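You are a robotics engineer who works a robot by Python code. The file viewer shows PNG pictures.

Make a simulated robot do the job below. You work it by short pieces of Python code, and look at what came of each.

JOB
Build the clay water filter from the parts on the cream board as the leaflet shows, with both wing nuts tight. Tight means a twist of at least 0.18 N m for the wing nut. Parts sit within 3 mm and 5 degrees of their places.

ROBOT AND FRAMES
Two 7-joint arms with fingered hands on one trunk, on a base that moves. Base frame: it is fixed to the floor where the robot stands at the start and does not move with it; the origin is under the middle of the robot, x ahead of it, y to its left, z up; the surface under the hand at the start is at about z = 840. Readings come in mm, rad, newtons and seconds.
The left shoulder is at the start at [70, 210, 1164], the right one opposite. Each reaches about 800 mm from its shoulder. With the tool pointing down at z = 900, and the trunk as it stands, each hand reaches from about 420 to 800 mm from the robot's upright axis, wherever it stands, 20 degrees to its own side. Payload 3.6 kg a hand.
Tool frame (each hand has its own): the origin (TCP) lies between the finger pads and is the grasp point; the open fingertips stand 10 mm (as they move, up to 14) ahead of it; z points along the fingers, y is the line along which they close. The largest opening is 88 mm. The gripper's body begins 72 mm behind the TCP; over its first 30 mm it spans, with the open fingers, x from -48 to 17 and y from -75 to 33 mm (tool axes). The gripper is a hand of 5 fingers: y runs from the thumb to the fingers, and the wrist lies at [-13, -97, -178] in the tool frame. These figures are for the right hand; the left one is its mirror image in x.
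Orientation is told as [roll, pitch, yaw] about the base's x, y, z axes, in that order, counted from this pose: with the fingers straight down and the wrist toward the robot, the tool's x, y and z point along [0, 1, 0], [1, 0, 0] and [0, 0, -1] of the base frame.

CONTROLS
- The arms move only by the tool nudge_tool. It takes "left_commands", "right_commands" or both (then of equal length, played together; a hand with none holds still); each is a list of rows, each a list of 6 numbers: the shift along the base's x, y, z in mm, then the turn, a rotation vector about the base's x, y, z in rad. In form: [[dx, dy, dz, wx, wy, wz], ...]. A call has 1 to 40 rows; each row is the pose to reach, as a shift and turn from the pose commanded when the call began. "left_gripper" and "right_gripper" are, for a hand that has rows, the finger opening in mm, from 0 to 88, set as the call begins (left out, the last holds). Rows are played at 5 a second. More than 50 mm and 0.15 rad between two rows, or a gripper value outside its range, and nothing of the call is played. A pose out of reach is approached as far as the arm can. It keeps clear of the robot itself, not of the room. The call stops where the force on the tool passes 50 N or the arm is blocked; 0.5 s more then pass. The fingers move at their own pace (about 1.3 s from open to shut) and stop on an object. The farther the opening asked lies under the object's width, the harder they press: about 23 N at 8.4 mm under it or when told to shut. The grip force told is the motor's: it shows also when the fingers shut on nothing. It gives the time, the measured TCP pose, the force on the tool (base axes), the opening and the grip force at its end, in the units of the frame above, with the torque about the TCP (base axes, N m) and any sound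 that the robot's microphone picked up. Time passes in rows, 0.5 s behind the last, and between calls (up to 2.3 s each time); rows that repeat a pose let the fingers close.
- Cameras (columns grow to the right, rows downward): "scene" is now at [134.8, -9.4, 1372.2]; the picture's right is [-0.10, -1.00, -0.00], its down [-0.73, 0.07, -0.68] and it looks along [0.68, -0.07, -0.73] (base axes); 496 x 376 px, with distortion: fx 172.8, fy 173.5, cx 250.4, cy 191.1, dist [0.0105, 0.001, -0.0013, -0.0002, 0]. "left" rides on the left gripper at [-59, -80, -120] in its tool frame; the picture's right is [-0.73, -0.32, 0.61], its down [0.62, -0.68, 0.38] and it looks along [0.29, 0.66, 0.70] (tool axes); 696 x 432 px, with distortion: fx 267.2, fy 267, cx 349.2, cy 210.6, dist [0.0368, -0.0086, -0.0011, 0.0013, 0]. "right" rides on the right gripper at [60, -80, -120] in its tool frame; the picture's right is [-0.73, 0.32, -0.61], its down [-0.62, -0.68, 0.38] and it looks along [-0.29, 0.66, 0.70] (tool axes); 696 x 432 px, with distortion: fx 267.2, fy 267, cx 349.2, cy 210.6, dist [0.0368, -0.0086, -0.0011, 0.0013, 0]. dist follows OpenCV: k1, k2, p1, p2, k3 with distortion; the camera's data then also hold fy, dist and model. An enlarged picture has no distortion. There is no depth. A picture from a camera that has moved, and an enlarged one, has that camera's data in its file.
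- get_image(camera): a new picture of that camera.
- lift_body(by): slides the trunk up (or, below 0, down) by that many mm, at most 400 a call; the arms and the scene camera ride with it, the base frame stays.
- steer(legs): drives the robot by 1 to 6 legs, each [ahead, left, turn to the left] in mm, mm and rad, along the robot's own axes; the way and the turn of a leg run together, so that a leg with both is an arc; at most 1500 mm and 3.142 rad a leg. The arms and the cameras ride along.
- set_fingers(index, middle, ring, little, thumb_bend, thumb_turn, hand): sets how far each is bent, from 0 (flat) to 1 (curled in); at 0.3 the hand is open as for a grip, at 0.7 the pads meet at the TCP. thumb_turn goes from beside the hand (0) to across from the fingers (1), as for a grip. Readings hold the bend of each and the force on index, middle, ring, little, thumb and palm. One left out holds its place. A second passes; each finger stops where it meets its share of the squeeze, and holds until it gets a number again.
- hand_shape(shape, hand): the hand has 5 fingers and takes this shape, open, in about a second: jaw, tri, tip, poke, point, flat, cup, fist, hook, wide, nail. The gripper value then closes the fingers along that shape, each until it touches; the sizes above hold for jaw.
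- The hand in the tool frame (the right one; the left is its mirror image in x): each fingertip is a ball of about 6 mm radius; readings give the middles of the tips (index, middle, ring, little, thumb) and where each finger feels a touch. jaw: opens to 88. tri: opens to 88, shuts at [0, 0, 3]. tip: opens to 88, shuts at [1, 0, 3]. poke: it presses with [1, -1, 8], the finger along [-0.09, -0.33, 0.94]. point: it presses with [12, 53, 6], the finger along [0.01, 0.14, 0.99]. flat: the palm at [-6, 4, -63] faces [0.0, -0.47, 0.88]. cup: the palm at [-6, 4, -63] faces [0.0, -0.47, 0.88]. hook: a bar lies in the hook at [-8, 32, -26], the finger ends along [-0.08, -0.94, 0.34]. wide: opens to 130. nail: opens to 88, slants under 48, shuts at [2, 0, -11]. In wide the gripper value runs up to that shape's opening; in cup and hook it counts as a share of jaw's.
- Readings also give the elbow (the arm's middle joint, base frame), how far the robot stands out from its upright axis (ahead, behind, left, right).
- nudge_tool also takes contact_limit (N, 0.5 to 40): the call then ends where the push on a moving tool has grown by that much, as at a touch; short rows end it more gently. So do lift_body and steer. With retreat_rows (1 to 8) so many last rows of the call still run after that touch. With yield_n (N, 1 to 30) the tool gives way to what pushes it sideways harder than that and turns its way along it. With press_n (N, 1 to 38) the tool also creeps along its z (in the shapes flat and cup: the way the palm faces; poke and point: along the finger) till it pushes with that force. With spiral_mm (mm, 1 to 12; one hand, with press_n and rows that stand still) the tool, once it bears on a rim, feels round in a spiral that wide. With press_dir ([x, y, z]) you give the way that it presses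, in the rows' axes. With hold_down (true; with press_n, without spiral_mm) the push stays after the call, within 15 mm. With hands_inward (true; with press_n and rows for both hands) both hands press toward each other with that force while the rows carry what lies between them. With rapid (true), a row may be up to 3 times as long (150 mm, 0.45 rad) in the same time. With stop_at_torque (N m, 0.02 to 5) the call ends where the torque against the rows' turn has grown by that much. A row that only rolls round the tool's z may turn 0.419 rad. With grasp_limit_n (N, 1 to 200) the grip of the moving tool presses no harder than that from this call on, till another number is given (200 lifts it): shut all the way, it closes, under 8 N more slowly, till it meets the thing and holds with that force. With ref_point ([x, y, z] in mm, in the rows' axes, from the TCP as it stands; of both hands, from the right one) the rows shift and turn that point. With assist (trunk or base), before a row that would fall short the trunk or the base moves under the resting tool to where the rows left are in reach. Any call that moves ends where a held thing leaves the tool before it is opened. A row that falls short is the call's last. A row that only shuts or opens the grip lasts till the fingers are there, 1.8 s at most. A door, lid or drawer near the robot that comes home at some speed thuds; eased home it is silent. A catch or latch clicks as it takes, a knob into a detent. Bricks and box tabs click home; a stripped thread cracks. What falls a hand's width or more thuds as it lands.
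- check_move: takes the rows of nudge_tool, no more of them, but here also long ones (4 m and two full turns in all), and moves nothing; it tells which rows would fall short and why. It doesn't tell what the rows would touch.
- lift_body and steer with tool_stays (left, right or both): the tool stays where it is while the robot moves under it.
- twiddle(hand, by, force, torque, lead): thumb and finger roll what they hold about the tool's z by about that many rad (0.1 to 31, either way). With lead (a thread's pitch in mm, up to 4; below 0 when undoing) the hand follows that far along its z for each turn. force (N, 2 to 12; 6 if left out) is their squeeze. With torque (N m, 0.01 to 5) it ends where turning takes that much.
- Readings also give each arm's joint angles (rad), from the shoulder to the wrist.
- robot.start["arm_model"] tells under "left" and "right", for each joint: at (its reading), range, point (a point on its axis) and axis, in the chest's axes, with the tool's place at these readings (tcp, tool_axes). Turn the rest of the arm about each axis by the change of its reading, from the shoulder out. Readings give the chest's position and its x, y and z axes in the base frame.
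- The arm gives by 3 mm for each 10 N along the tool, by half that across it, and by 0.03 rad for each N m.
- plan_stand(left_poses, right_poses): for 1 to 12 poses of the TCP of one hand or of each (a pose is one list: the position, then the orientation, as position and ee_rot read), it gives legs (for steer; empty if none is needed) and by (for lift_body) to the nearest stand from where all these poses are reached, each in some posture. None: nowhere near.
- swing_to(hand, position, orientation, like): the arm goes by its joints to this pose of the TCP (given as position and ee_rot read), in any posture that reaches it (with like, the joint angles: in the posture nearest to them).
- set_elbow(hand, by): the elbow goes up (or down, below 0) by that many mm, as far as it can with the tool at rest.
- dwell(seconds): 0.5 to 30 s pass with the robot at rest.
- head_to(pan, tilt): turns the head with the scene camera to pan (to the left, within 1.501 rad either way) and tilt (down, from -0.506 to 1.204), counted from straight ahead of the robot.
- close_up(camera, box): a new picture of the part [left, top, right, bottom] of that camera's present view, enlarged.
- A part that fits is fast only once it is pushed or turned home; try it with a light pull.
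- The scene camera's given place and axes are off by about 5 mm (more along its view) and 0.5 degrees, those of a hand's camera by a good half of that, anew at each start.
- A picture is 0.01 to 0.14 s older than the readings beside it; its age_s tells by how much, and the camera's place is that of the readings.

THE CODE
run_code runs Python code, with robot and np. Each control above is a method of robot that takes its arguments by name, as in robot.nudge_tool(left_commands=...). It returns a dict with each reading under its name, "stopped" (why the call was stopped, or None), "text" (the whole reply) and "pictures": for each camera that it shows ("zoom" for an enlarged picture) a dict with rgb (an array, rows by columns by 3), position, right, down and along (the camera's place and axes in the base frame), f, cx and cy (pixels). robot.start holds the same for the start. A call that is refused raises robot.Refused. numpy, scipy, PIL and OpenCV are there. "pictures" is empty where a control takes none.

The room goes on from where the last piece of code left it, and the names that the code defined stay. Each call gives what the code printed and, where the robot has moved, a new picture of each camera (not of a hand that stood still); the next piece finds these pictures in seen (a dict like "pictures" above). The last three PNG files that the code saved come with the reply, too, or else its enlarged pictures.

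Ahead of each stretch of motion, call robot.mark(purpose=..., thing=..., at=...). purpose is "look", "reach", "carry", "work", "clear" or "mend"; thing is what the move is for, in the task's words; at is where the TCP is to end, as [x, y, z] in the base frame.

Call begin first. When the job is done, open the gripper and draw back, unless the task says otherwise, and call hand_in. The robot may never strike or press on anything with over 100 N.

Request:
begin()

```text
The code runs in /workdir/runs/start0.
time: 0.0
left_position: [585.6, 78.4, 1245.3]
left_ee_rot: [0.003, 0.002, 0.0]
left_contact_force: [0.5, 0.1, 0.0]
left_moment: [0.0, 0.0, 0.0]
left_gripper_width: 87.8
left_grasp_force: 0.0
left_shape: jaw
left_bend: [0.3, 0.3, 0.3, 0.3, 0.3, 0.97]
left_finger forces: [0.0, 0.1, 0.0, 0.0, 0.0, 0.0]
left_fingertips: [[-5.8, 48.6, 2.5], [9.5, 50.4, 2.7], [22.6, 49.7, -0.3], [36.6, 47.7, -16.6], [-0.1, -49.9, 0.8]]
left_joint angles: [2.236, 0.412, -1.745, 1.347, 1.625, -1.412, 0.93]
left_elbow: [301.1, 309.4, 1340.4]
right_position: [404.5, -364.8, 1164.7]
right_ee_rot: [0.002, 0.0, 0.0]
right_contact_force: [1.0, -0.2, -0.5]
right_moment: [-0.02, 0.0, -0.02]
right_gripper_width: 87.5
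right_grasp_force: 0.1
right_shape: jaw
right_bend: [0.3, 0.3, 0.3, 0.3, 0.3, 0.97]
right_finger forces: [0.0, 0.0, 0.0, 0.1, 0.1, 0.0]
right_fingertips: [[4.9, 48.7, 2.0], [-8.6, 50.9, 2.8], [-23.2, 49.6, 1.1], [-36.4, 48.6, -16.5], [-0.7, -49.8, 0.5]]
right_joint angles: [0.459, 1.988, -0.049, 2.138, 1.805, -1.15, 0.548]
right_elbow: [42.1, -494.8, 1286.5]
trunk travel left (down, up): [-700.0, 240.0]
robot x, y, heading: [-1.4, -2.1, 0.002]
stands out: [650.0, 267.0, 377.0, 569.0]
chest position: [2.9, 0.0, 1164.1]
chest axes: [[1.0, 0.0, -0.0022], [0.0, 1.0, 0.001], [0.0022, -0.001, 1.0]]
head pan, tilt: [-0.098, 0.82]
at 0 s; pictures: scene, right, left
```

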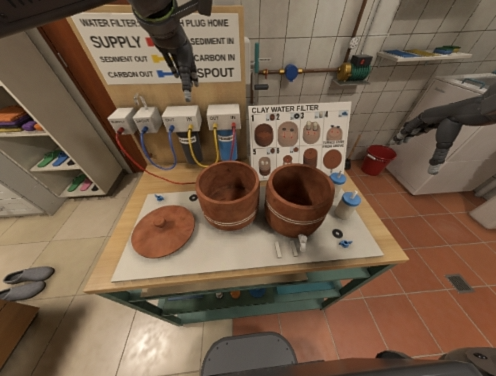

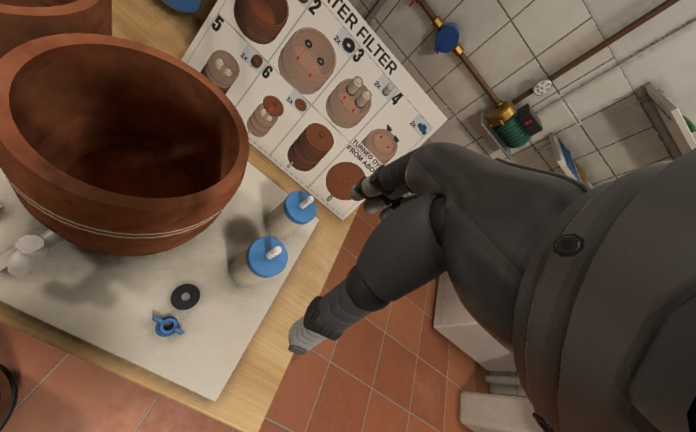

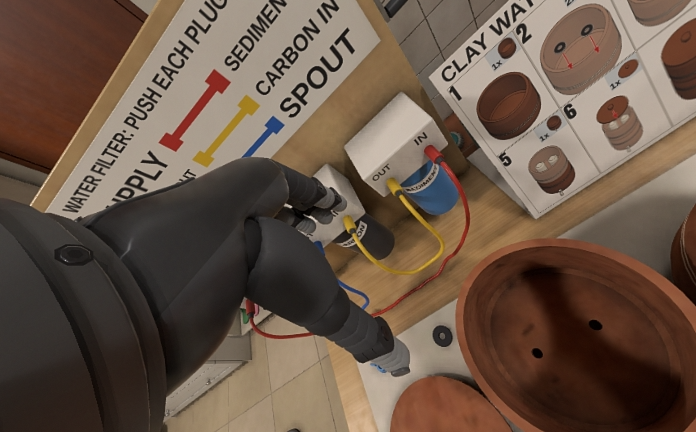

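```python
from PIL import Image
import numpy as np
print(robot.start.keys())
def save(p,name,scale=1):
    im=Image.fromarray(p['rgb'])
    if scale!=1: im=im.resize((int(im.width*scale),int(im.height*scale)),Image.LANCZOS)
    im.save(name)
r=robot.close_up(camera='scene',box=[245,95,360,185]); print(r['text']); p=r['pictures']; print(p.keys(), p['zoom']['rgb'].shape, {k:v for k,v in p['zoom'].items() if k!='rgb'})
r=robot.close_up(camera='right',box=[180,0,450,225])
r=robot.close_up(camera='left',box=[425,0,696,225])
```

```text
dict_keys(['stopped', 'text', 'time', 'left_position', 'left_ee_rot', 'left_contact_force', 'left_moment', 'left_gripper_width', 'left_grasp_force', 'left_shape', 'left_bend', 'left_finger forces', 'left_fingertips', 'left_joint angles', 'left_elbow', 'right_position', 'right_ee_rot', 'right_contact_force', 'right_moment', 'right_gripper_width', 'right_grasp_force', 'right_shape', 'right_bend', 'right_finger forces', 'right_fingertips', 'right_joint angles', 'right_elbow', 'trunk travel left (down, up)', 'robot x, y, heading', 'stands out', 'chest position', 'chest axes', 'head pan, tilt', 'pictures', 'arm_model'])
4.21 times; it has an f, cx and cy of its own
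dict_keys(['zoom']) (375, 496, 3) {'position': array([ 134.8,   -9.4, 1372.2]), 'right': array([-9.710e-02, -9.953e-01, -8.000e-04]), 'down': array([-0.7289,  0.0717, -0.6809]), 'along': array([ 0.6777, -0.0655, -0.7324]), 'f': 726.7, 'cx': 29.9, 'cy': 400.2, 'age_s': 0.036}
at 0 s; pictures: 002_zoom.png, 003_zoom.png, 004_zoom.png
```

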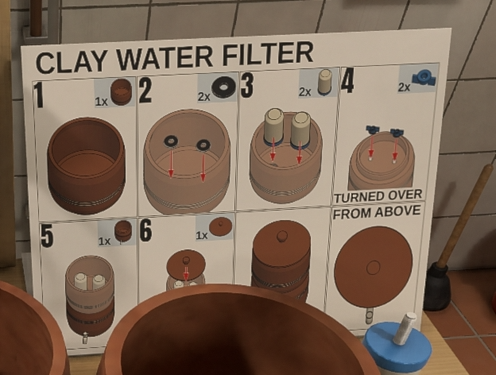

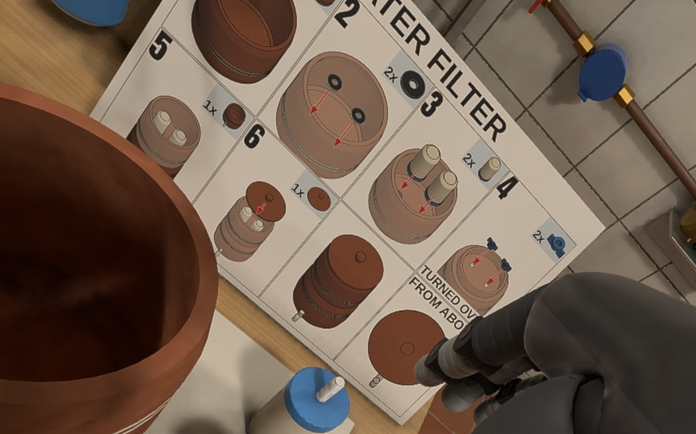

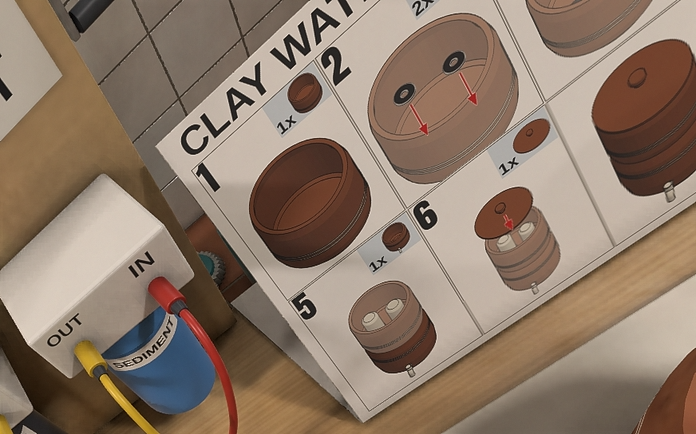

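```python
r=robot.close_up(camera='right',box=[310,65,440,150])
r=robot.close_up(camera='right',box=[320,95,440,170])
r=robot.close_up(camera='left',box=[500,110,660,210])
```

```text
at 0 s; pictures: 005_zoom.png, 006_zoom.png, 007_zoom.png
```

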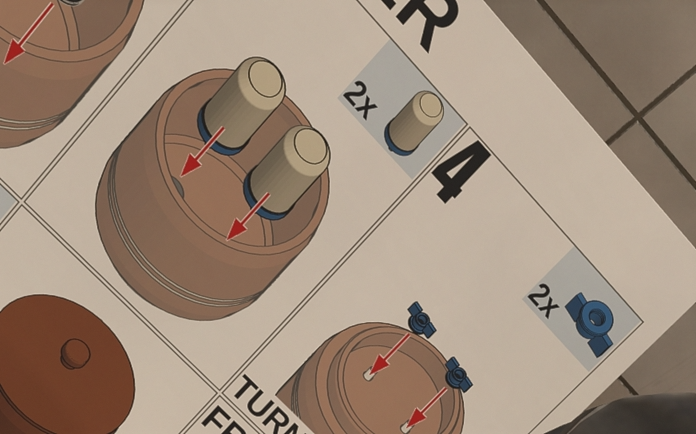

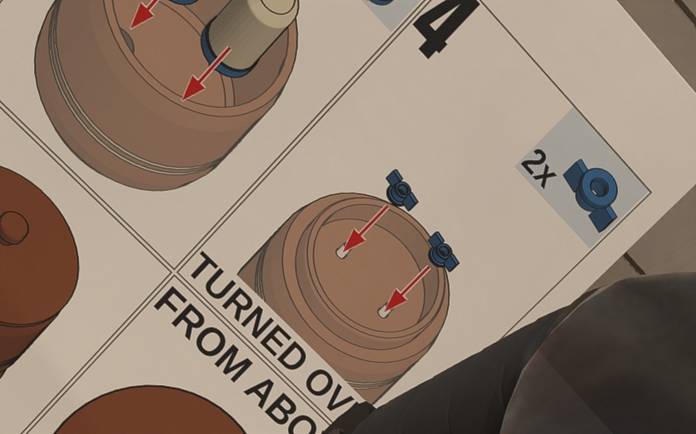

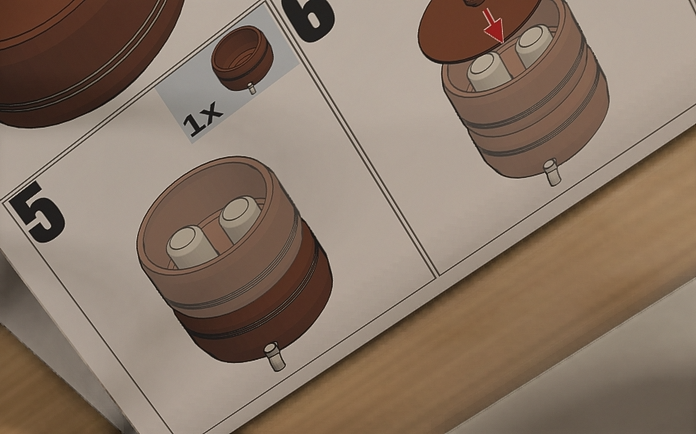

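```python
r=robot.close_up(camera='scene',box=[110,150,270,290])
r=robot.close_up(camera='scene',box=[250,150,410,290])
r=robot.close_up(camera='right',box=[130,170,350,370])
print(robot.start['arm_model'])
```

```text
{'left': {'at': [2.23629, 0.4112, -1.74568, 1.34792, 1.6249, -1.41127, 0.93078], 'range': [[-1.15192, 2.96706], [-0.40143, 2.56563], [-2.56563, 2.56563], [0.03491, 2.51327], [-2.86234, 2.86234], [-1.41372, 1.41372], [-3.00197, 3.00197]], 'point': [[67.5, 143.6, 0.1], [67.5, 211.5, 0.1], [133.7, 248.4, 52.3], [300.4, 308.0, 177.2], [370.9, 251.4, 214.1], [482.9, 94.7, 259.8], [516.1, 94.6, 216.0]], 'axis': [[0.0, -1.0, 0.001], [-0.6191, 0.0008, 0.7853], [-0.7198, -0.4003, -0.5671], [0.5551, 0.1586, -0.8165], [-0.5657, 0.7917, -0.2308], [-0.639, -0.5977, -0.4842], [-0.6045, 0.0009, 0.7966]], 'slides': [False, False, False, False, False, False, False], 'tcp': [580.4, 81.9, 82.3], 'tool_axes': [[0.0, 1.0, -0.0011], [1.0, 0.0, 0.0033], [0.0033, -0.0011, -1.0]]}, 'right': {'at': [0.45902, 1.98758, -0.04904, 2.1382, 1.8038, -1.15, 0.54751], 'range': [[-1.15192, 2.96706], [-0.40143, 2.56563], [-2.56563, 2.56563], [0.03491, 2.51327], [-2.86234, 2.86234], [-1.41372, 1.41372], [-3.00197, 3.00197]], 'point': [[67.5, -141.1, 0.4], [67.5, -209.1, 0.5], [50.9, -293.2, 34.0], [38.8, -490.0, 123.8], [129.6, -468.5, 152.6], [301.4, -374.5, 181.5], [334.7, -374.5, 137.7]], 'axis': [[0.0, -1.0, 0.001], [-0.8955, -0.0005, -0.445], [-0.1801, -0.914, 0.3634], [-0.3625, 0.4052, 0.8393], [0.8679, 0.4749, 0.1457], [0.4141, -0.8537, 0.3158], [0.605, -0.0011, -0.7962]], 'slides': [False, False, False, False, False, False, False], 'tcp': [399.0, -362.1, 4.0], 'tool_axes': [[0.0006, 1.0, -0.001], [1.0, -0.0006, 0.004], [0.004, -0.001, -1.0]]}}
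at 0 s; pictures: 008_zoom.png, 009_zoom.png, 010_zoom.png
```

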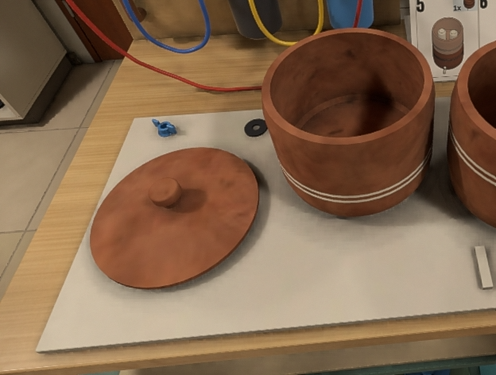

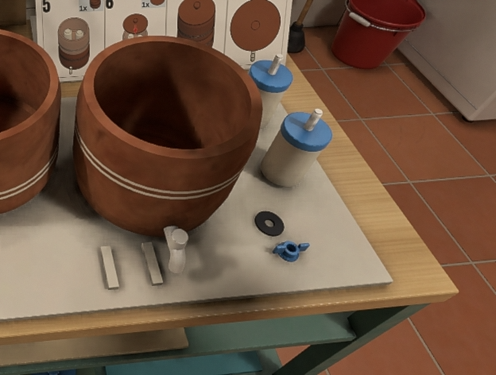

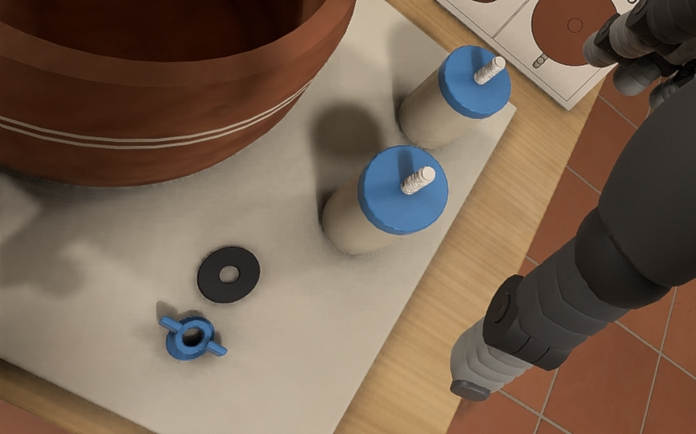

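```python
import cv2
from scipy.spatial.transform import Rotation as Rot
from scipy.optimize import least_squares
np.set_printoptions(precision=3,suppress=True,linewidth=160)
S=robot.start['pictures']
for k in S: print(k,{a:b for a,b in S[k].items() if a!='rgb'})
def camR(p):
    M=np.array([p['right'],p['down'],p['along']],float).T
    u,s,vt=np.linalg.svd(M); return u@vt
def ray(p,uv):
    uv=np.array(uv,float)
    fx=p['f']; fy=p.get('fy',fx)
    if p.get('dist') is not None:
        K=np.array([[fx,0,p['cx']],[0,fy,p['cy']],[0,0,1.]])
        n=cv2.undistortPoints(uv.reshape(-1,1,2),K,np.array(p['dist'],float)).reshape(2)
    else: n=np.array([(uv[0]-p['cx'])/fx,(uv[1]-p['cy'])/fy])
    d=camR(p)@np.array([n[0],n[1],1.]); return np.array(p['position'],float),d/np.linalg.norm(d)
def onz(p,uv,z):
    o,d=ray(p,uv); return o+d*(z-o[2])/d[2]
def proj(p,X):
    X=np.array(X,float).reshape(-1,3); c=(X-np.array(p['position']))@camR(p)
    fx=p['f']; fy=p.get('fy',fx)
    K=np.array([[fx,0,p['cx']],[0,fy,p['cy']],[0,0,1.]])
    D=np.array(p['dist'],float) if p.get('dist') is not None else np.zeros(5)
    return cv2.projectPoints(c,np.zeros(3),np.zeros(3),K,D)[0].reshape(-1,2)
def tri(*obs):
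    A=np.zeros((3,3)); b=np.zeros(3); rs=[]
    for p,uv in obs:
        o,d=ray(p,uv); M=np.eye(3)-np.outer(d,d); A+=M; b+=M@o; rs.append((o,M))
    X=np.linalg.solve(A,b); return X,[round(float(np.linalg.norm(M@(X-o))),1) for o,M in rs]
Z={}
def zoom(cam,box,name=None):
    p=robot.close_up(camera=cam,box=[int(round(b)) for b in box])['pictures']['zoom']
    if name: Z[name]=p
    return p
zoom('scene',[260,220,360,270],'s_rails')
zoom('left',[450,230,696,432],'l_pot')
zoom('right',[0,170,130,310],'r_rails')
```

```text
scene {'position': array([ 134.8,   -9.4, 1372.2]), 'right': array([-0.097, -0.995, -0.001]), 'down': array([-0.729,  0.072, -0.681]), 'along': array([ 0.678, -0.066, -0.732]), 'f': 172.8, 'cx': 250.4, 'cy': 191.1, 'fy': 173.5, 'dist': array([ 0.011,  0.001, -0.001, -0.   ,  0.   ]), 'model': 'radial', 'age_s': 0.036}
right {'position': array([ 324.8, -305.6, 1284.9]), 'right': array([ 0.322, -0.726,  0.607]), 'down': array([-0.683, -0.622, -0.383]), 'along': array([ 0.656, -0.291, -0.696]), 'f': 267.2, 'cx': 349.2, 'cy': 210.6, 'fy': 267.0, 'dist': array([ 0.037, -0.009, -0.001,  0.001,  0.   ]), 'model': 'radial', 'age_s': 0.018}
left {'position': array([ 506.3,   18.5, 1362.5]), 'right': array([-0.324, -0.725, -0.607]), 'down': array([-0.682,  0.624, -0.381]), 'along': array([ 0.655,  0.291, -0.697]), 'f': 267.2, 'cx': 349.2, 'cy': 210.6, 'fy': 267.0, 'dist': array([ 0.037, -0.009, -0.001,  0.001,  0.   ]), 'model': 'radial', 'age_s': 0.03}
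at 0 s; pictures: 011_zoom.png, 012_zoom.png, 013_zoom.png
```

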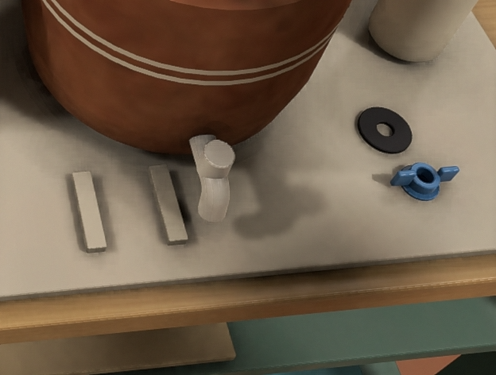

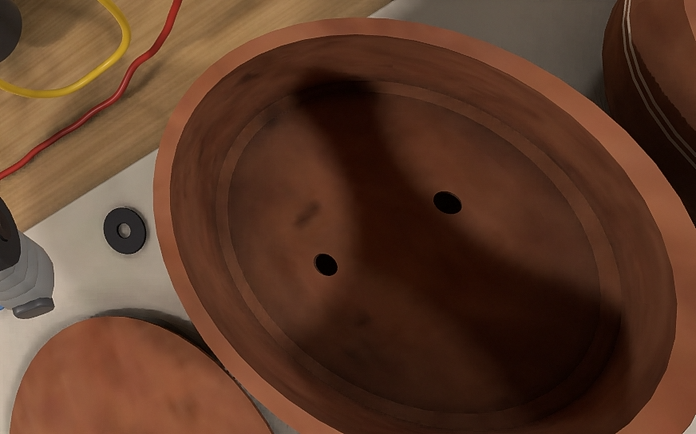

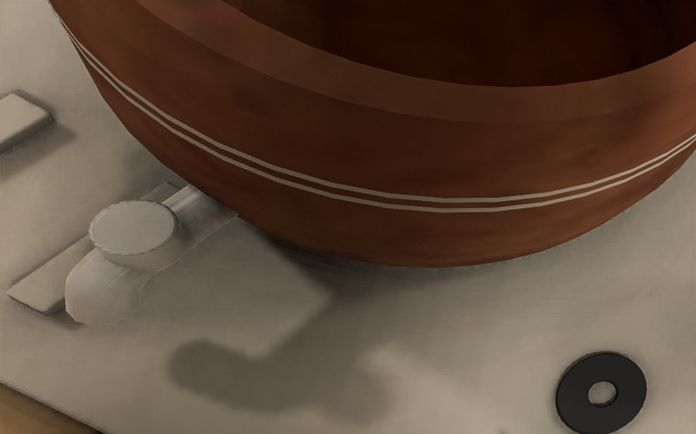

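```python
zoom('scene',[320,160,400,220],'s_c')
zoom('right',[225,180,345,300],'r_c')
zoom('right',[125,270,235,350],'r_n')
```

```text
at 0 s; pictures: 014_zoom.png, 015_zoom.png, 016_zoom.png
```

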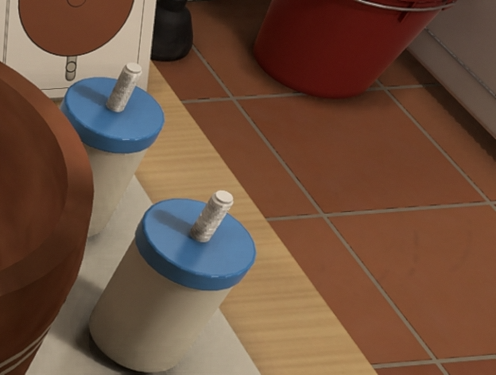

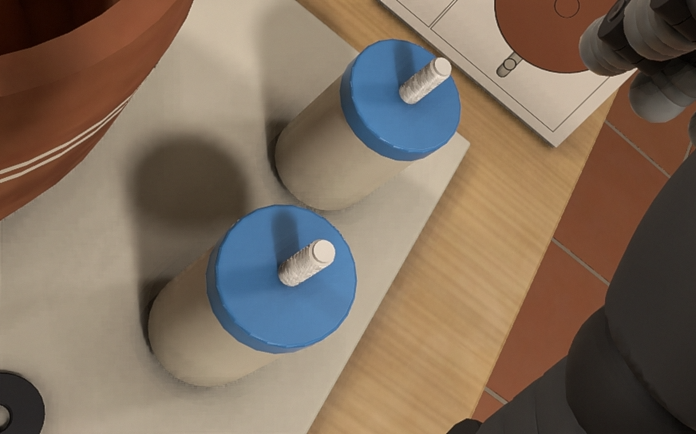

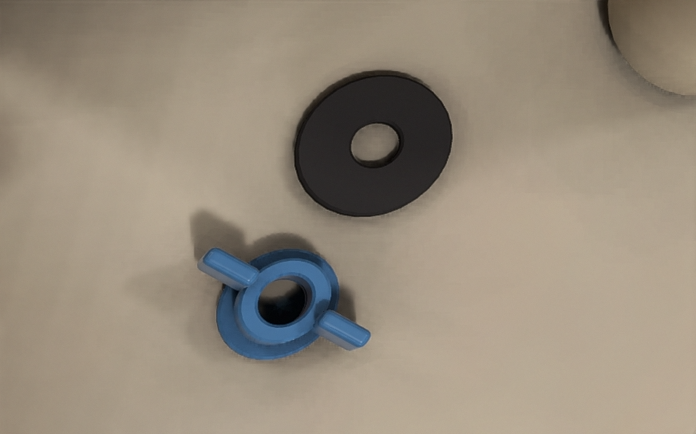

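```python
zoom('scene',[130,180,213,242],'s_l')
zoom('scene',[185,150,275,240],'s_up')
zoom('scene',[255,155,345,245],'s_lo')
```

```text
at 0 s; pictures: 017_zoom.png, 018_zoom.png, 019_zoom.png
```

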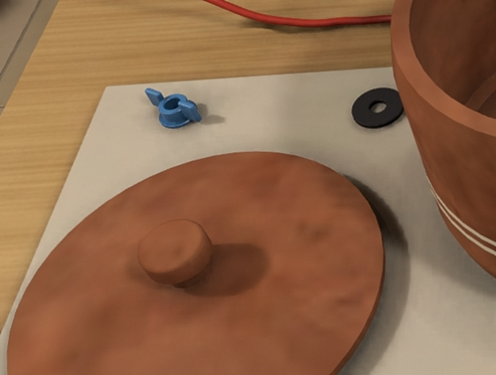

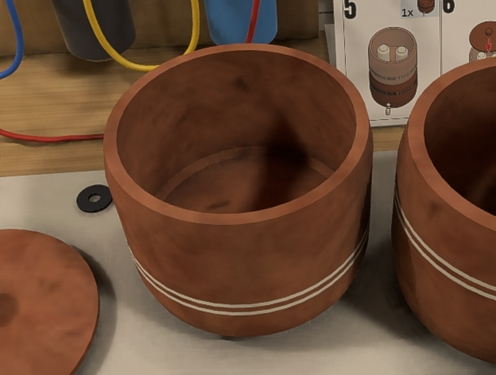

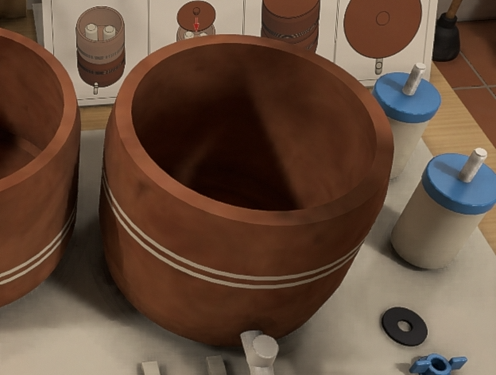

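```python
print('candle A tip',tri((Z['s_c'],(224,196)),(Z['r_c'],(322,251))))
print('candle A base',tri((Z['s_c'],(199,236)),(Z['r_c'],(290,274))))
print('candle B tip',tri((Z['s_c'],(133,67)),(Z['r_c'],(442,66))))
print('candle B base',tri((Z['s_c'],(115,106)),(Z['r_c'],(409,94))))
print('washer R',tri((Z['s_rails'],(385,129)),(Z['r_n'],(375,143))))
print('nut R top',tri((Z['s_rails'],(426,175)),(Z['r_n'],(283,301))))
print('washer L',tri((Z['s_l'],(378,106)),(Z['l_pot'],(124,230))))
def fitcirc(obs,x0,fix=None):
    # obs: list of (pic, pts); horizontal circle cx,cy,z,r
    def f(x):
        x=x.copy()
        if fix:
            for k,v in fix.items(): x[k]=v
        res=[]
        for p,pts in obs:
            for uv in pts:
                P=onz(p,uv,x[2]); res.append(np.hypot(*(P[:2]-x[:2]))-x[3])
        return np.array(res)
    s=least_squares(f,np.array(x0,float)); x=s.x
    if fix:
        for k,v in fix.items(): x[k]=v
    return x,np.round(s.fun,1)
up_in_s=[(117,150),(140,92),(190,61),(248,51),(310,66),(345,94),(357,124),(340,168),(290,202),(228,214),(165,201),(130,179)]
up_in_l=[(169,205),(185,118),(230,67),(300,39),(360,35),(450,54),(550,109),(630,186),(668,255),(677,310),(660,385),(200,312),(250,375),(310,419)]
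print('upper inner',fitcirc([(Z['s_up'],up_in_s),(Z['l_pot'],up_in_l)],[580,40,990,90]))
lo_in_s=[(132,110),(150,68),(190,47),(232,43),(290,55),(345,88),(372,125),(374,160),(350,193),(280,211),(210,199),(155,161)]
lo_in_r=[(9,93),(20,64),(50,46),(100,47),(150,62),(195,92),(218,130),(221,160),(205,185),(160,198),(100,188),(50,161),(20,127)]
print('lower inner',fitcirc([(Z['s_lo'],lo_in_s),(S['right'],lo_in_r)],[560,-170,1020,90]))
```

```text
candle A tip (array([ 477.444, -371.981,  974.848]), [7.4, 7.4])
candle A base (array([ 478.619, -373.345,  942.796]), [7.8, 7.8])
candle B tip (array([ 574.101, -370.718,  978.063]), [6.8, 6.8])
candle B base (array([ 574.917, -371.673,  947.995]), [7.2, 7.2])
washer R (array([ 407.804, -327.72 ,  846.432]), [8.6, 8.6])
nut R top (array([ 368.765, -333.758,  854.871]), [8.5, 8.5])
washer L (array([616.46 , 178.101, 838.789]), [0.8, 0.8])
upper inner (array([535.118,  24.532, 998.911,  89.145]), array([-0.8, -2.1, -1.6, -0.8, -2.2, -0.7,  1.1,  0.3, -1.1, -1.9, -2.7, -0.4, -0.3,  1.5,  2.2,  1.3,  0.6, -0.7, -1.5,  0.2,  1.4,  1.4,  1.4,  2.1,  2.3,
        1.1]))
lower inner (array([ 480.238, -186.066, 1021.281,   78.718]), array([  0.3,  -0.3,  -0.5,  -1.1,  -0.9,   1.9,   6. ,   8.3,   9.4,   7.2,   6.2,   2.5,  -6.2,  -0.6,   5.1,   4.6,   2.8,  -1.5,  -6.8,  -3.7,  -0.6,
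        -3.1,  -8. , -10.7, -10.4]))
at 0 s; pictures: none, as the robot has not moved
```

```python
p=zoom('left',[515,305,625,375],'l_holes')
im=(np.clip((p['rgb']/255.)**0.5*1.2,0,1)*255).astype(np.uint8); Image.fromarray(im).save('a.png')
p=zoom('left',[525,0,641,72],'l_leaf2'); save(p,'b.png')
p=zoom('right',[265,15,381,100],'r_leaf2'); save(p,'c.png')
```

```text
at 0 s; pictures: a.png, b.png, c.png
```

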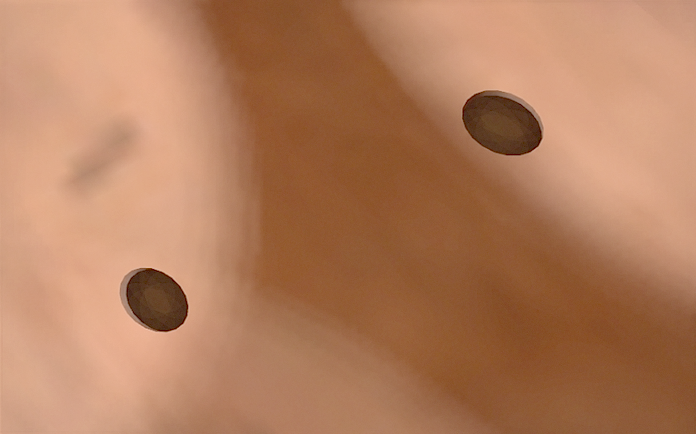

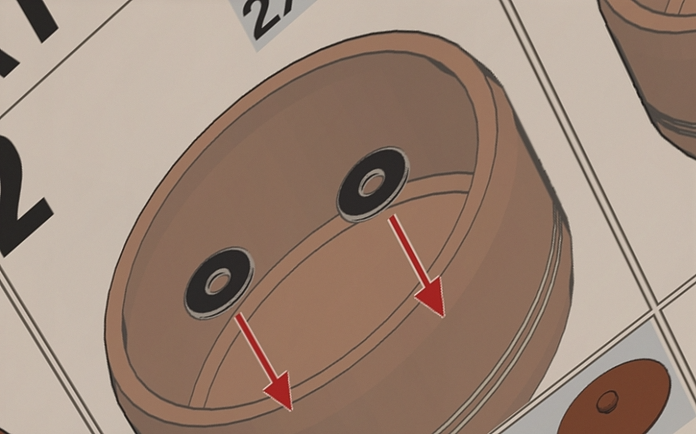

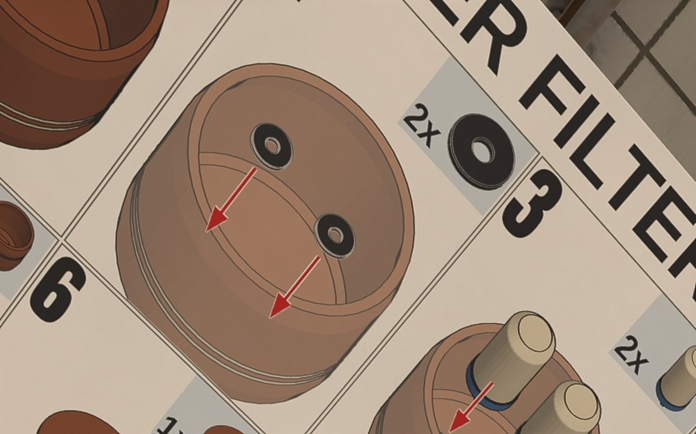

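```python
import time,os
print(cv2.__version__, os.cpu_count())
def tiles(cam,boxes): return [zoom(cam,b) for b in boxes]
T={}
T['scene']=tiles('scene',[[x,y,x+124,y+94] for x in (60,160,260,340) for y in (0,80,160,210)])
T['right']=tiles('right',[[x,y,x+260,y+162] for x in (0,200,400) for y in (0,135,270)])
T['left']=tiles('left',[[x,y,x+260,y+162] for x in (60,240,436) for y in (0,135,270)])
sift=cv2.SIFT_create(nfeatures=0,contrastThreshold=0.03)
asift=cv2.AffineFeature_create(sift,maxTilt=2)
def feats(ps,det=None):
    det=det or asift
    N=[];D=[]
    for p in ps:
        g=cv2.cvtColor(p['rgb'],cv2.COLOR_RGB2GRAY)
        k,d=det.detectAndCompute(g,None)
        if d is None: continue
        uv=np.array([q.pt for q in k])
        if p.get('dist') is not None:
            K=np.array([[p['f'],0,p['cx']],[0,p.get('fy',p['f']),p['cy']],[0,0,1.]])
            n=cv2.undistortPoints(uv.reshape(-1,1,2),K,np.array(p['dist'],float)).reshape(-1,2)
        else: n=(uv-[p['cx'],p['cy']])/p['f']
        N.append(n); d=np.sqrt(d/(d.sum(1,keepdims=True)+1e-6)); D.append(d.astype(np.float32))
    return np.vstack(N),np.vstack(D)
t=time.time()
F={k:feats(T[k]) for k in T}
print({k:len(F[k][0]) for k in F},time.time()-t)
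Image.new('RGB',(8,8)).save('a.png')
```

```text
4.12.0 2
{'scene': 55067, 'right': 32747, 'left': 33216} 48.31078004837036
at 0 s; pictures: a.png
```

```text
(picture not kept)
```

```python
def match(Fa,Fb,pa,pb,maxang=0.035):
    fl=cv2.FlannBasedMatcher(dict(algorithm=1,trees=4),dict(checks=64))
    m=fl.knnMatch(Fa[1],Fb[1],k=6)
    out=[]
    Ra,Rb=camR(pa),camR(pb); oa,ob=np.array(pa['position']),np.array(pb['position'])
    for ms in m:
        a=ms[0]; nb=Fb[0][a.trainIdx]
        sec=[q.distance for q in ms[1:] if np.linalg.norm(Fb[0][q.trainIdx]-nb)>0.01]
        d2=sec[0] if sec else ms[-1].distance*1.15
        if a.distance>0.72*d2: continue
        na=Fa[0][a.queryIdx]
        da=Ra@np.r_[na,1]; db=Rb@np.r_[nb,1]; da/=np.linalg.norm(da); db/=np.linalg.norm(db)
        A=np.array([da,-db]).T; s=np.linalg.lstsq(A,ob-oa,rcond=None)[0]
        if s.min()<150 or s.max()>3000: continue
        gap=np.linalg.norm(oa+s[0]*da-ob-s[1]*db)
        if gap/s.mean()>maxang: continue
        out.append((na,nb,(oa+s[0]*da+ob+s[1]*db)/2))
    # dedupe
    res=[]
    for o in out:
        if all(np.linalg.norm(o[0]-r[0])>0.006 for r in res): res.append(o)
    return res
M={}
for a,b in [('scene','right'),('scene','left'),('left','right')]:
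    M[a,b]=match(F[a],F[b],S[a],S[b]); print(a,b,len(M[a,b]))
def corr(p,e):
    # e: rotvec(3), trans(3) in camera frame
    R=camR(p); return np.array(p['position'])+R@e[3:], R@Rot.from_rotvec(e[:3]).as_matrix()
def epi(oa,Ra,ob,Rb,NA,NB):
    da=np.c_[NA,np.ones(len(NA))]@Ra.T; db=np.c_[NB,np.ones(len(NB))]@Rb.T
    da/=np.linalg.norm(da,axis=1)[:,None]; db/=np.linalg.norm(db,axis=1)[:,None]
    b=(ob-oa); b=b/np.linalg.norm(b)
    na=np.cross(b,da); nb=np.cross(b,db)
    num=np.sum(na*db,1)
    return num/np.sqrt(np.sum(na**2,1)+np.sum(nb**2,1))
cams=['scene','left','right']
sig={'scene':np.r_[[0.006]*3,3,3,5],'left':np.r_[[0.004]*3,[2]*3],'right':np.r_[[0.004]*3,[2]*3]}
def f(x):
    E_={c:x[6*i:6*i+6]*sig[c] for i,c in enumerate(cams)}
    r=[x]
    for (a,b),m in M.items():
        oa,Ra=corr(S[a],E_[a]); ob,Rb=corr(S[b],E_[b])
        e=epi(oa,Ra,ob,Rb,np.array([q[0] for q in m]),np.array([q[1] for q in m]))/0.001
        r.append(np.sign(e)*np.sqrt(np.log1p(e**2)))
    return np.concatenate(r)
s=least_squares(f,np.zeros(18))
E={c:s.x[6*i:6*i+6]*sig[c] for i,c in enumerate(cams)}
print(E)
for (a,b),m in M.items():
    oa,Ra=corr(S[a],E[a]); ob,Rb=corr(S[b],E[b])
    e=epi(oa,Ra,ob,Rb,np.array([q[0] for q in m]),np.array([q[1] for q in m]))/0.001
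    print(a,b,np.median(abs(e)),(abs(e)<1.5).mean())
```

```text
scene right 935
scene left 604
left right 293
{'scene': array([ 0.006, -0.008,  0.001,  2.325, -5.094,  7.546]), 'left': array([ 0.002,  0.001, -0.001, -1.351, -0.202,  1.716]), 'right': array([-0.001, -0.002, -0.003, -1.464,  2.967, -2.396])}
scene right 0.5666481127543211 0.7925133689839572
scene left 0.42453739414609487 0.8344370860927153
left right 0.5785406414069857 0.8293515358361775
at 0 s; pictures: none, as the robot has not moved
```

```python
def C(p,cam):
    q=dict(p); o,R=corr(p,E[cam]); q['position']=o; q['right'],q['down'],q['along']=R[:,0],R[:,1],R[:,2]; return q
def cz(n): return C(Z[n],{'s':'scene','l':'left','r':'right'}[n[0]])
def meas():
    print('candle A tip',tri((cz('s_c'),(224,196)),(cz('r_c'),(322,251))))
    print('candle A base',tri((cz('s_c'),(199,236)),(cz('r_c'),(290,274))))
    print('candle B tip',tri((cz('s_c'),(133,67)),(cz('r_c'),(442,66))))
    print('candle B base',tri((cz('s_c'),(115,106)),(cz('r_c'),(409,94))))
    print('washer R',tri((cz('s_rails'),(385,129)),(cz('r_n'),(375,143))))
    print('nut R top',tri((cz('s_rails'),(426,175)),(cz('r_n'),(283,301))))
    print('washer L',tri((cz('s_l'),(378,106)),(cz('l_pot'),(124,230))))
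    print('upper inner',fitcirc([(cz('s_up'),up_in_s),(cz('l_pot'),up_in_l)],[580,40,990,90]))
    print('lower inner',fitcirc([(cz('s_lo'),lo_in_s),(C(S['right'],'right'),lo_in_r)],[560,-170,1020,90]))
meas()
for (a,b),m in M.items():
    P=np.array([q[2] for q in m]); print(a,b,np.histogram(P[:,0],bins=[300,500,650,750,850,1000,3000])[0])
```

```text
candle A tip (array([ 479.576, -369.428,  975.759]), [0.0, 0.0])
candle A base (array([ 480.345, -370.405,  944.716]), [0.1, 0.1])
candle B tip (array([ 580.251, -370.21 ,  974.399]), [0.1, 0.1])
candle B base (array([ 580.153, -370.649,  945.225]), [0.0, 0.0])
washer R (array([ 408.597, -324.015,  853.907]), [0.2, 0.2])
nut R top (array([ 369.917, -329.718,  863.584]), [0.2, 0.2])
washer L (array([615.848, 174.604, 853.799]), [0.0, 0.0])
upper inner (array([ 536.661,   24.836, 1008.429,   87.02 ]), array([-1.1, -1.9, -0.9, -0.1, -1.7, -0.4,  1.5,  1.1, -0.2, -1.3, -2.6, -0.7, -0.4,  1.2,  1.9,  0.9,  0.1, -1.2, -1.9, -0.2,  1. ,  1. ,  1. ,  1.9,  2.1,
        0.9]))
lower inner (array([ 479.937, -185.66 , 1025.675,   77.566]), array([  3.9,   6.8,   7.6,   6.2,   3.2,   1.2,   1.9,   2.1,   2.2,   0.7,   1.8,   1.7,  -3.9,  -1.5,   1. ,  -2.4,  -5.9,  -9.7, -10.9,  -3.7,   3. ,
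         3.5,  -0.1,  -3.4,  -5.1]))
scene right [ 40  12  89 350  15 428]
scene left [  0   8  33 243 290  30]
left right [  0   0 101 182   4   6]
at 0 s; pictures: none, as the robot has not moved
```

```python
from scipy.ndimage import map_coordinates, gaussian_filter
def circ(c,r,n=90,axis=None,a0=0,a1=2*np.pi):
    a=np.linspace(a0,a1,n); 
    if axis is None: u,v=np.array([1.,0,0]),np.array([0,1.,0])
    else:
        axis=np.array(axis,float)/np.linalg.norm(axis); u=np.cross(axis,[0.3,0.9,0.31]); u/=np.linalg.norm(u); v=np.cross(axis,u)
    return np.array(c,float)+r*(np.outer(np.cos(a),u)+np.outer(np.sin(a),v))
def over(p,curves,name,gamma=0.7,scale=1,pts=None):
    im=(np.clip((p['rgb']/255.)**gamma,0,1)*255).astype(np.uint8)
    if scale!=1: im=cv2.resize(im,None,fx=scale,fy=scale,interpolation=cv2.INTER_CUBIC)
    im=im.copy(); cols=[(0,255,0),(0,255,255),(255,255,0),(255,0,255),(255,255,255),(255,80,80)]
    for i,c in enumerate(curves):
        c=np.array(c,float).reshape(-1,3); ok=((c-p['position'])@camR(p))[:,2]>5
        if not ok.any(): continue
        for uv in proj(p,c[ok]):
            if np.abs(uv).max()<5000: cv2.circle(im,tuple(int(round((x+.5)*scale-.5)) for x in uv),1,cols[i%6],-1)
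    Image.fromarray(im).save(name)
zoom('right',[0,20,270,265],'r_lo')
zoom('left',[440,225,696,432],'l_up')
over(cz('r_lo'),[],'a.png'); over(cz('l_up'),[circ([536.7,24.8,1008.4],87),circ([536.7,24.8,1008.4],97)],'b.png')
over(cz('s_up'),[circ([536.7,24.8,1008.4],87),circ([536.7,24.8,1008.4],97)],'c.png',scale=1.5)
```

```text
at 0 s; pictures: a.png, b.png, c.png
```

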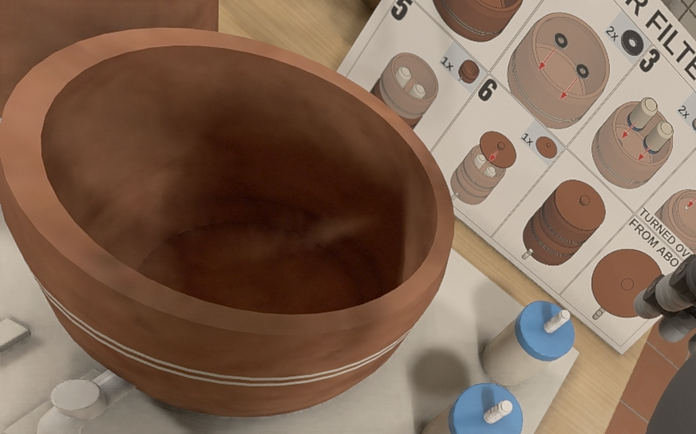

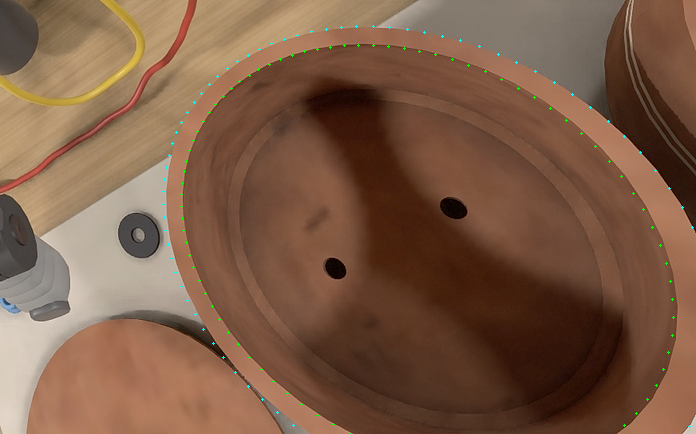

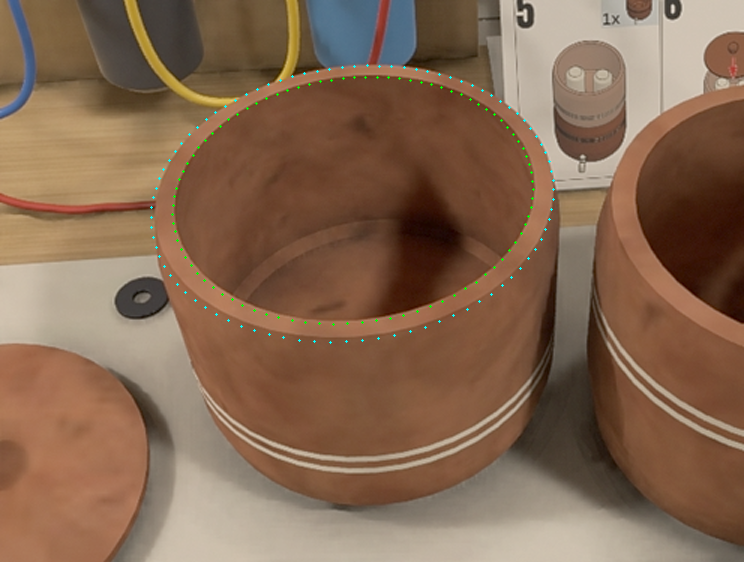

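```python
def edgepts(p,P,w=5,sig_=0.8,ming=1.5,sign=0):
    img=np.stack([gaussian_filter(p['rgb'][...,k].astype(float),sig_) for k in range(3)],-1)
    uv=proj(p,P); t=np.gradient(uv,axis=0); t/=np.linalg.norm(t,axis=1)[:,None]+1e-9; n=np.c_[-t[:,1],t[:,0]]
    H,W=img.shape[:2]; out=[]; ss=np.arange(-w,w+.01,0.25)
    for a,b,tt in zip(uv,n,t):
        q=a+np.outer(ss,b)
        if q.min()<3 or q[:,0].max()>W-4 or q[:,1].max()>H-4: continue
        v=np.mean([np.stack([map_coordinates(img[...,k],[q[:,1]+j*tt[1],q[:,0]+j*tt[0]],order=1) for k in range(3)],1) for j in (-1,0,1)],0)
        g=np.linalg.norm(np.gradient(v,axis=0),axis=1)*4; g=gaussian_filter(g,1.5); i=g.argmax()
        if g[i]>ming and 0<i<len(ss)-1: out.append(q[i])
    return np.array(out)
def rays(p,UV):
    UV=np.array(UV,float).reshape(-1,2); fx=p['f']; fy=p.get('fy',fx)
    if p.get('dist') is not None:
        K=np.array([[fx,0,p['cx']],[0,fy,p['cy']],[0,0,1.]]); n=cv2.undistortPoints(UV.reshape(-1,1,2),K,np.array(p['dist'],float)).reshape(-1,2)
    else: n=(UV-[p['cx'],p['cy']])/[fx,fy]
    d=np.c_[n,np.ones(len(n))]@camR(p).T; return np.array(p['position'],float),d/np.linalg.norm(d,axis=1)[:,None]
def onzs(p,UV,z):
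    o,d=rays(p,UV); return o+d*((z-o[2])/d[:,2])[:,None]
def fitc(obs,x0,fix={}):
    def g(x):
        x=x.copy()
        for k,v in fix.items(): x[k]=v
        return x
    def f(x):
        x=g(x); return np.concatenate([np.linalg.norm(onzs(p,pts,x[2])[:,:2]-x[:2],axis=1)-x[3] for p,pts in obs if len(pts)])
    s=least_squares(f,np.array(x0,float),loss='cauchy',f_scale=0.4); return g(s.x),float(np.median(abs(s.fun))),len(s.fun)
def autoc(ps,x0,ws=(5,3),fix={},**k):
    x=np.array(x0,float)
    for w in ws:
        obs=[(p,edgepts(p,circ(x[:3],x[3],120),w,**k)) for p in ps]
        x,e,n=fitc(obs,x,fix)
    return x,round(e,2),n
up=[cz('s_up'),cz('l_up')]
print('up in',autoc(up,[536.7,24.8,1008.4,87])); print('up out',autoc(up,[536.7,24.8,1008.4,96]))
fl_l=[(241,215),(250,165),(290,122),(400,104),(460,118),(530,163),(580,222),(602,290),(590,355),(550,395),(480,413),(400,401),(320,360),(265,290)]
fl_s=np.array([(248,303),(280,272),(320,250),(370,236),(430,233)])/1.5
print('floor',fitc([(cz('l_up'),fl_l),(cz('s_up'),fl_s)],[536,25,880,80]))
lo_r=[(41,142),(55,90),(100,57),(160,45),(250,58),(330,95),(400,153),(437,215),(420,275),(370,305),(300,316),(200,299),(120,260),(62,200)]
x,e,n=fitc([(cz('s_lo'),lo_in_s),(cz('r_lo'),lo_r)],[480,-186,1025,80]); print(x,e)
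lo=[cz('s_lo'),cz('r_lo')]
print('lo in',autoc(lo,x)); print('lo out',autoc(lo,x+[0,0,0,11]))
print('smudge',tri((cz('l_up'),(317,218)),(cz('s_up'),(328/1.5,306/1.5))))
for uv in [(335,268),(453,208)]: print([onz(cz('l_up'),uv,z) for z in (870,880,890)])
for uv in [(73,173),(90,172),(105,247),(87,248),(150,168),(167,166),(186,239),(169,241)]: print('rail',onz(cz('s_rails'),uv,857))
zoom('scene',[125,195,208,265],'s_lid')
over(cz('s_lid'),[],'a.png',scale=1.5)
```

```text
up in (array([ 536.456,   23.855, 1010.206,   86.628]), 0.03, 220)
up out (array([ 536.37 ,   23.863, 1010.317,   95.671]), 0.07, 198)
floor (array([536.132,  23.793, 886.097,  85.019]), 0.3516426702350799, 19)
[ 489.326 -187.652 1019.26    82.752] 1.1554106522437237
lo in (array([ 488.542, -188.03 , 1020.33 ,   82.48 ]), 0.07, 239)
lo out (array([ 488.49 , -187.989, 1020.303,   93.509]), 0.13, 226)
smudge (array([563.475,  51.718, 890.754]), [0.4, 0.4])
[array([537.519,  63.245, 870.   ]), array([536.919,  62.364, 880.   ]), array([536.319,  61.482, 890.   ])]
[array([537.407, -15.092, 870.   ]), array([536.81 , -14.382, 880.   ]), array([536.212, -13.672, 890.   ])]
rail [ 395.591 -110.344  857.   ]
rail [ 395.228 -121.313  857.   ]
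rail [ 346.429 -120.486  857.   ]
rail [ 346.859 -109.582  857.   ]
rail [ 394.265 -160.231  857.   ]
rail [ 394.582 -171.457  857.   ]
rail [ 346.591 -170.328  857.   ]
rail [ 346.364 -159.767  857.   ]
at 0 s; pictures: a.png
```

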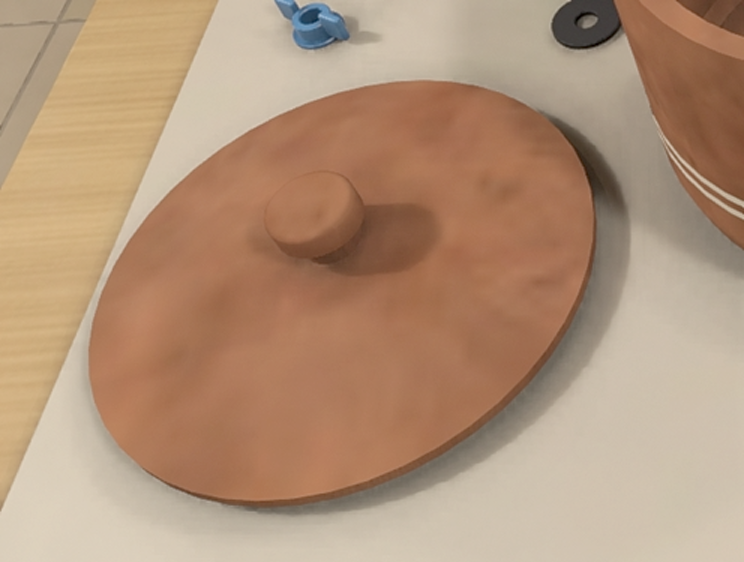

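```python
a=zoom('scene',[370,70,496,190],'s_rh'); b=zoom('scene',[100,0,240,110],'s_lh')
def toolR(rpy): return Rot.from_euler('xyz',rpy).as_matrix()@np.array([[0,1,0],[1,0,0],[0,0,-1.]]).T
st=robot.start
def tpts(st,h,P): return np.array(st[h+'_position'])+np.array(P,float)@toolR(st[h+'_ee_rot']).T
over(cz('s_rh'),[tpts(st,'right',st['right_fingertips']),tpts(st,'right',[[60,-80,-120],[-13,-97,-178]])],'a.png',gamma=0.5,scale=1.6)
over(cz('s_lh'),[tpts(st,'left',st['left_fingertips']),tpts(st,'left',[[-60,-80,-120],[13,-97,-178]])],'b.png',gamma=0.5,scale=1.6)
zoom('right',[260,110,500,370],'r_f')
over(cz('r_f'),[tpts(st,'right',st['right_fingertips']),tpts(st,'right',[[0,0,0]])],'c.png',gamma=0.5,scale=1.3)
```

```text
at 0 s; pictures: a.png, b.png, c.png
```

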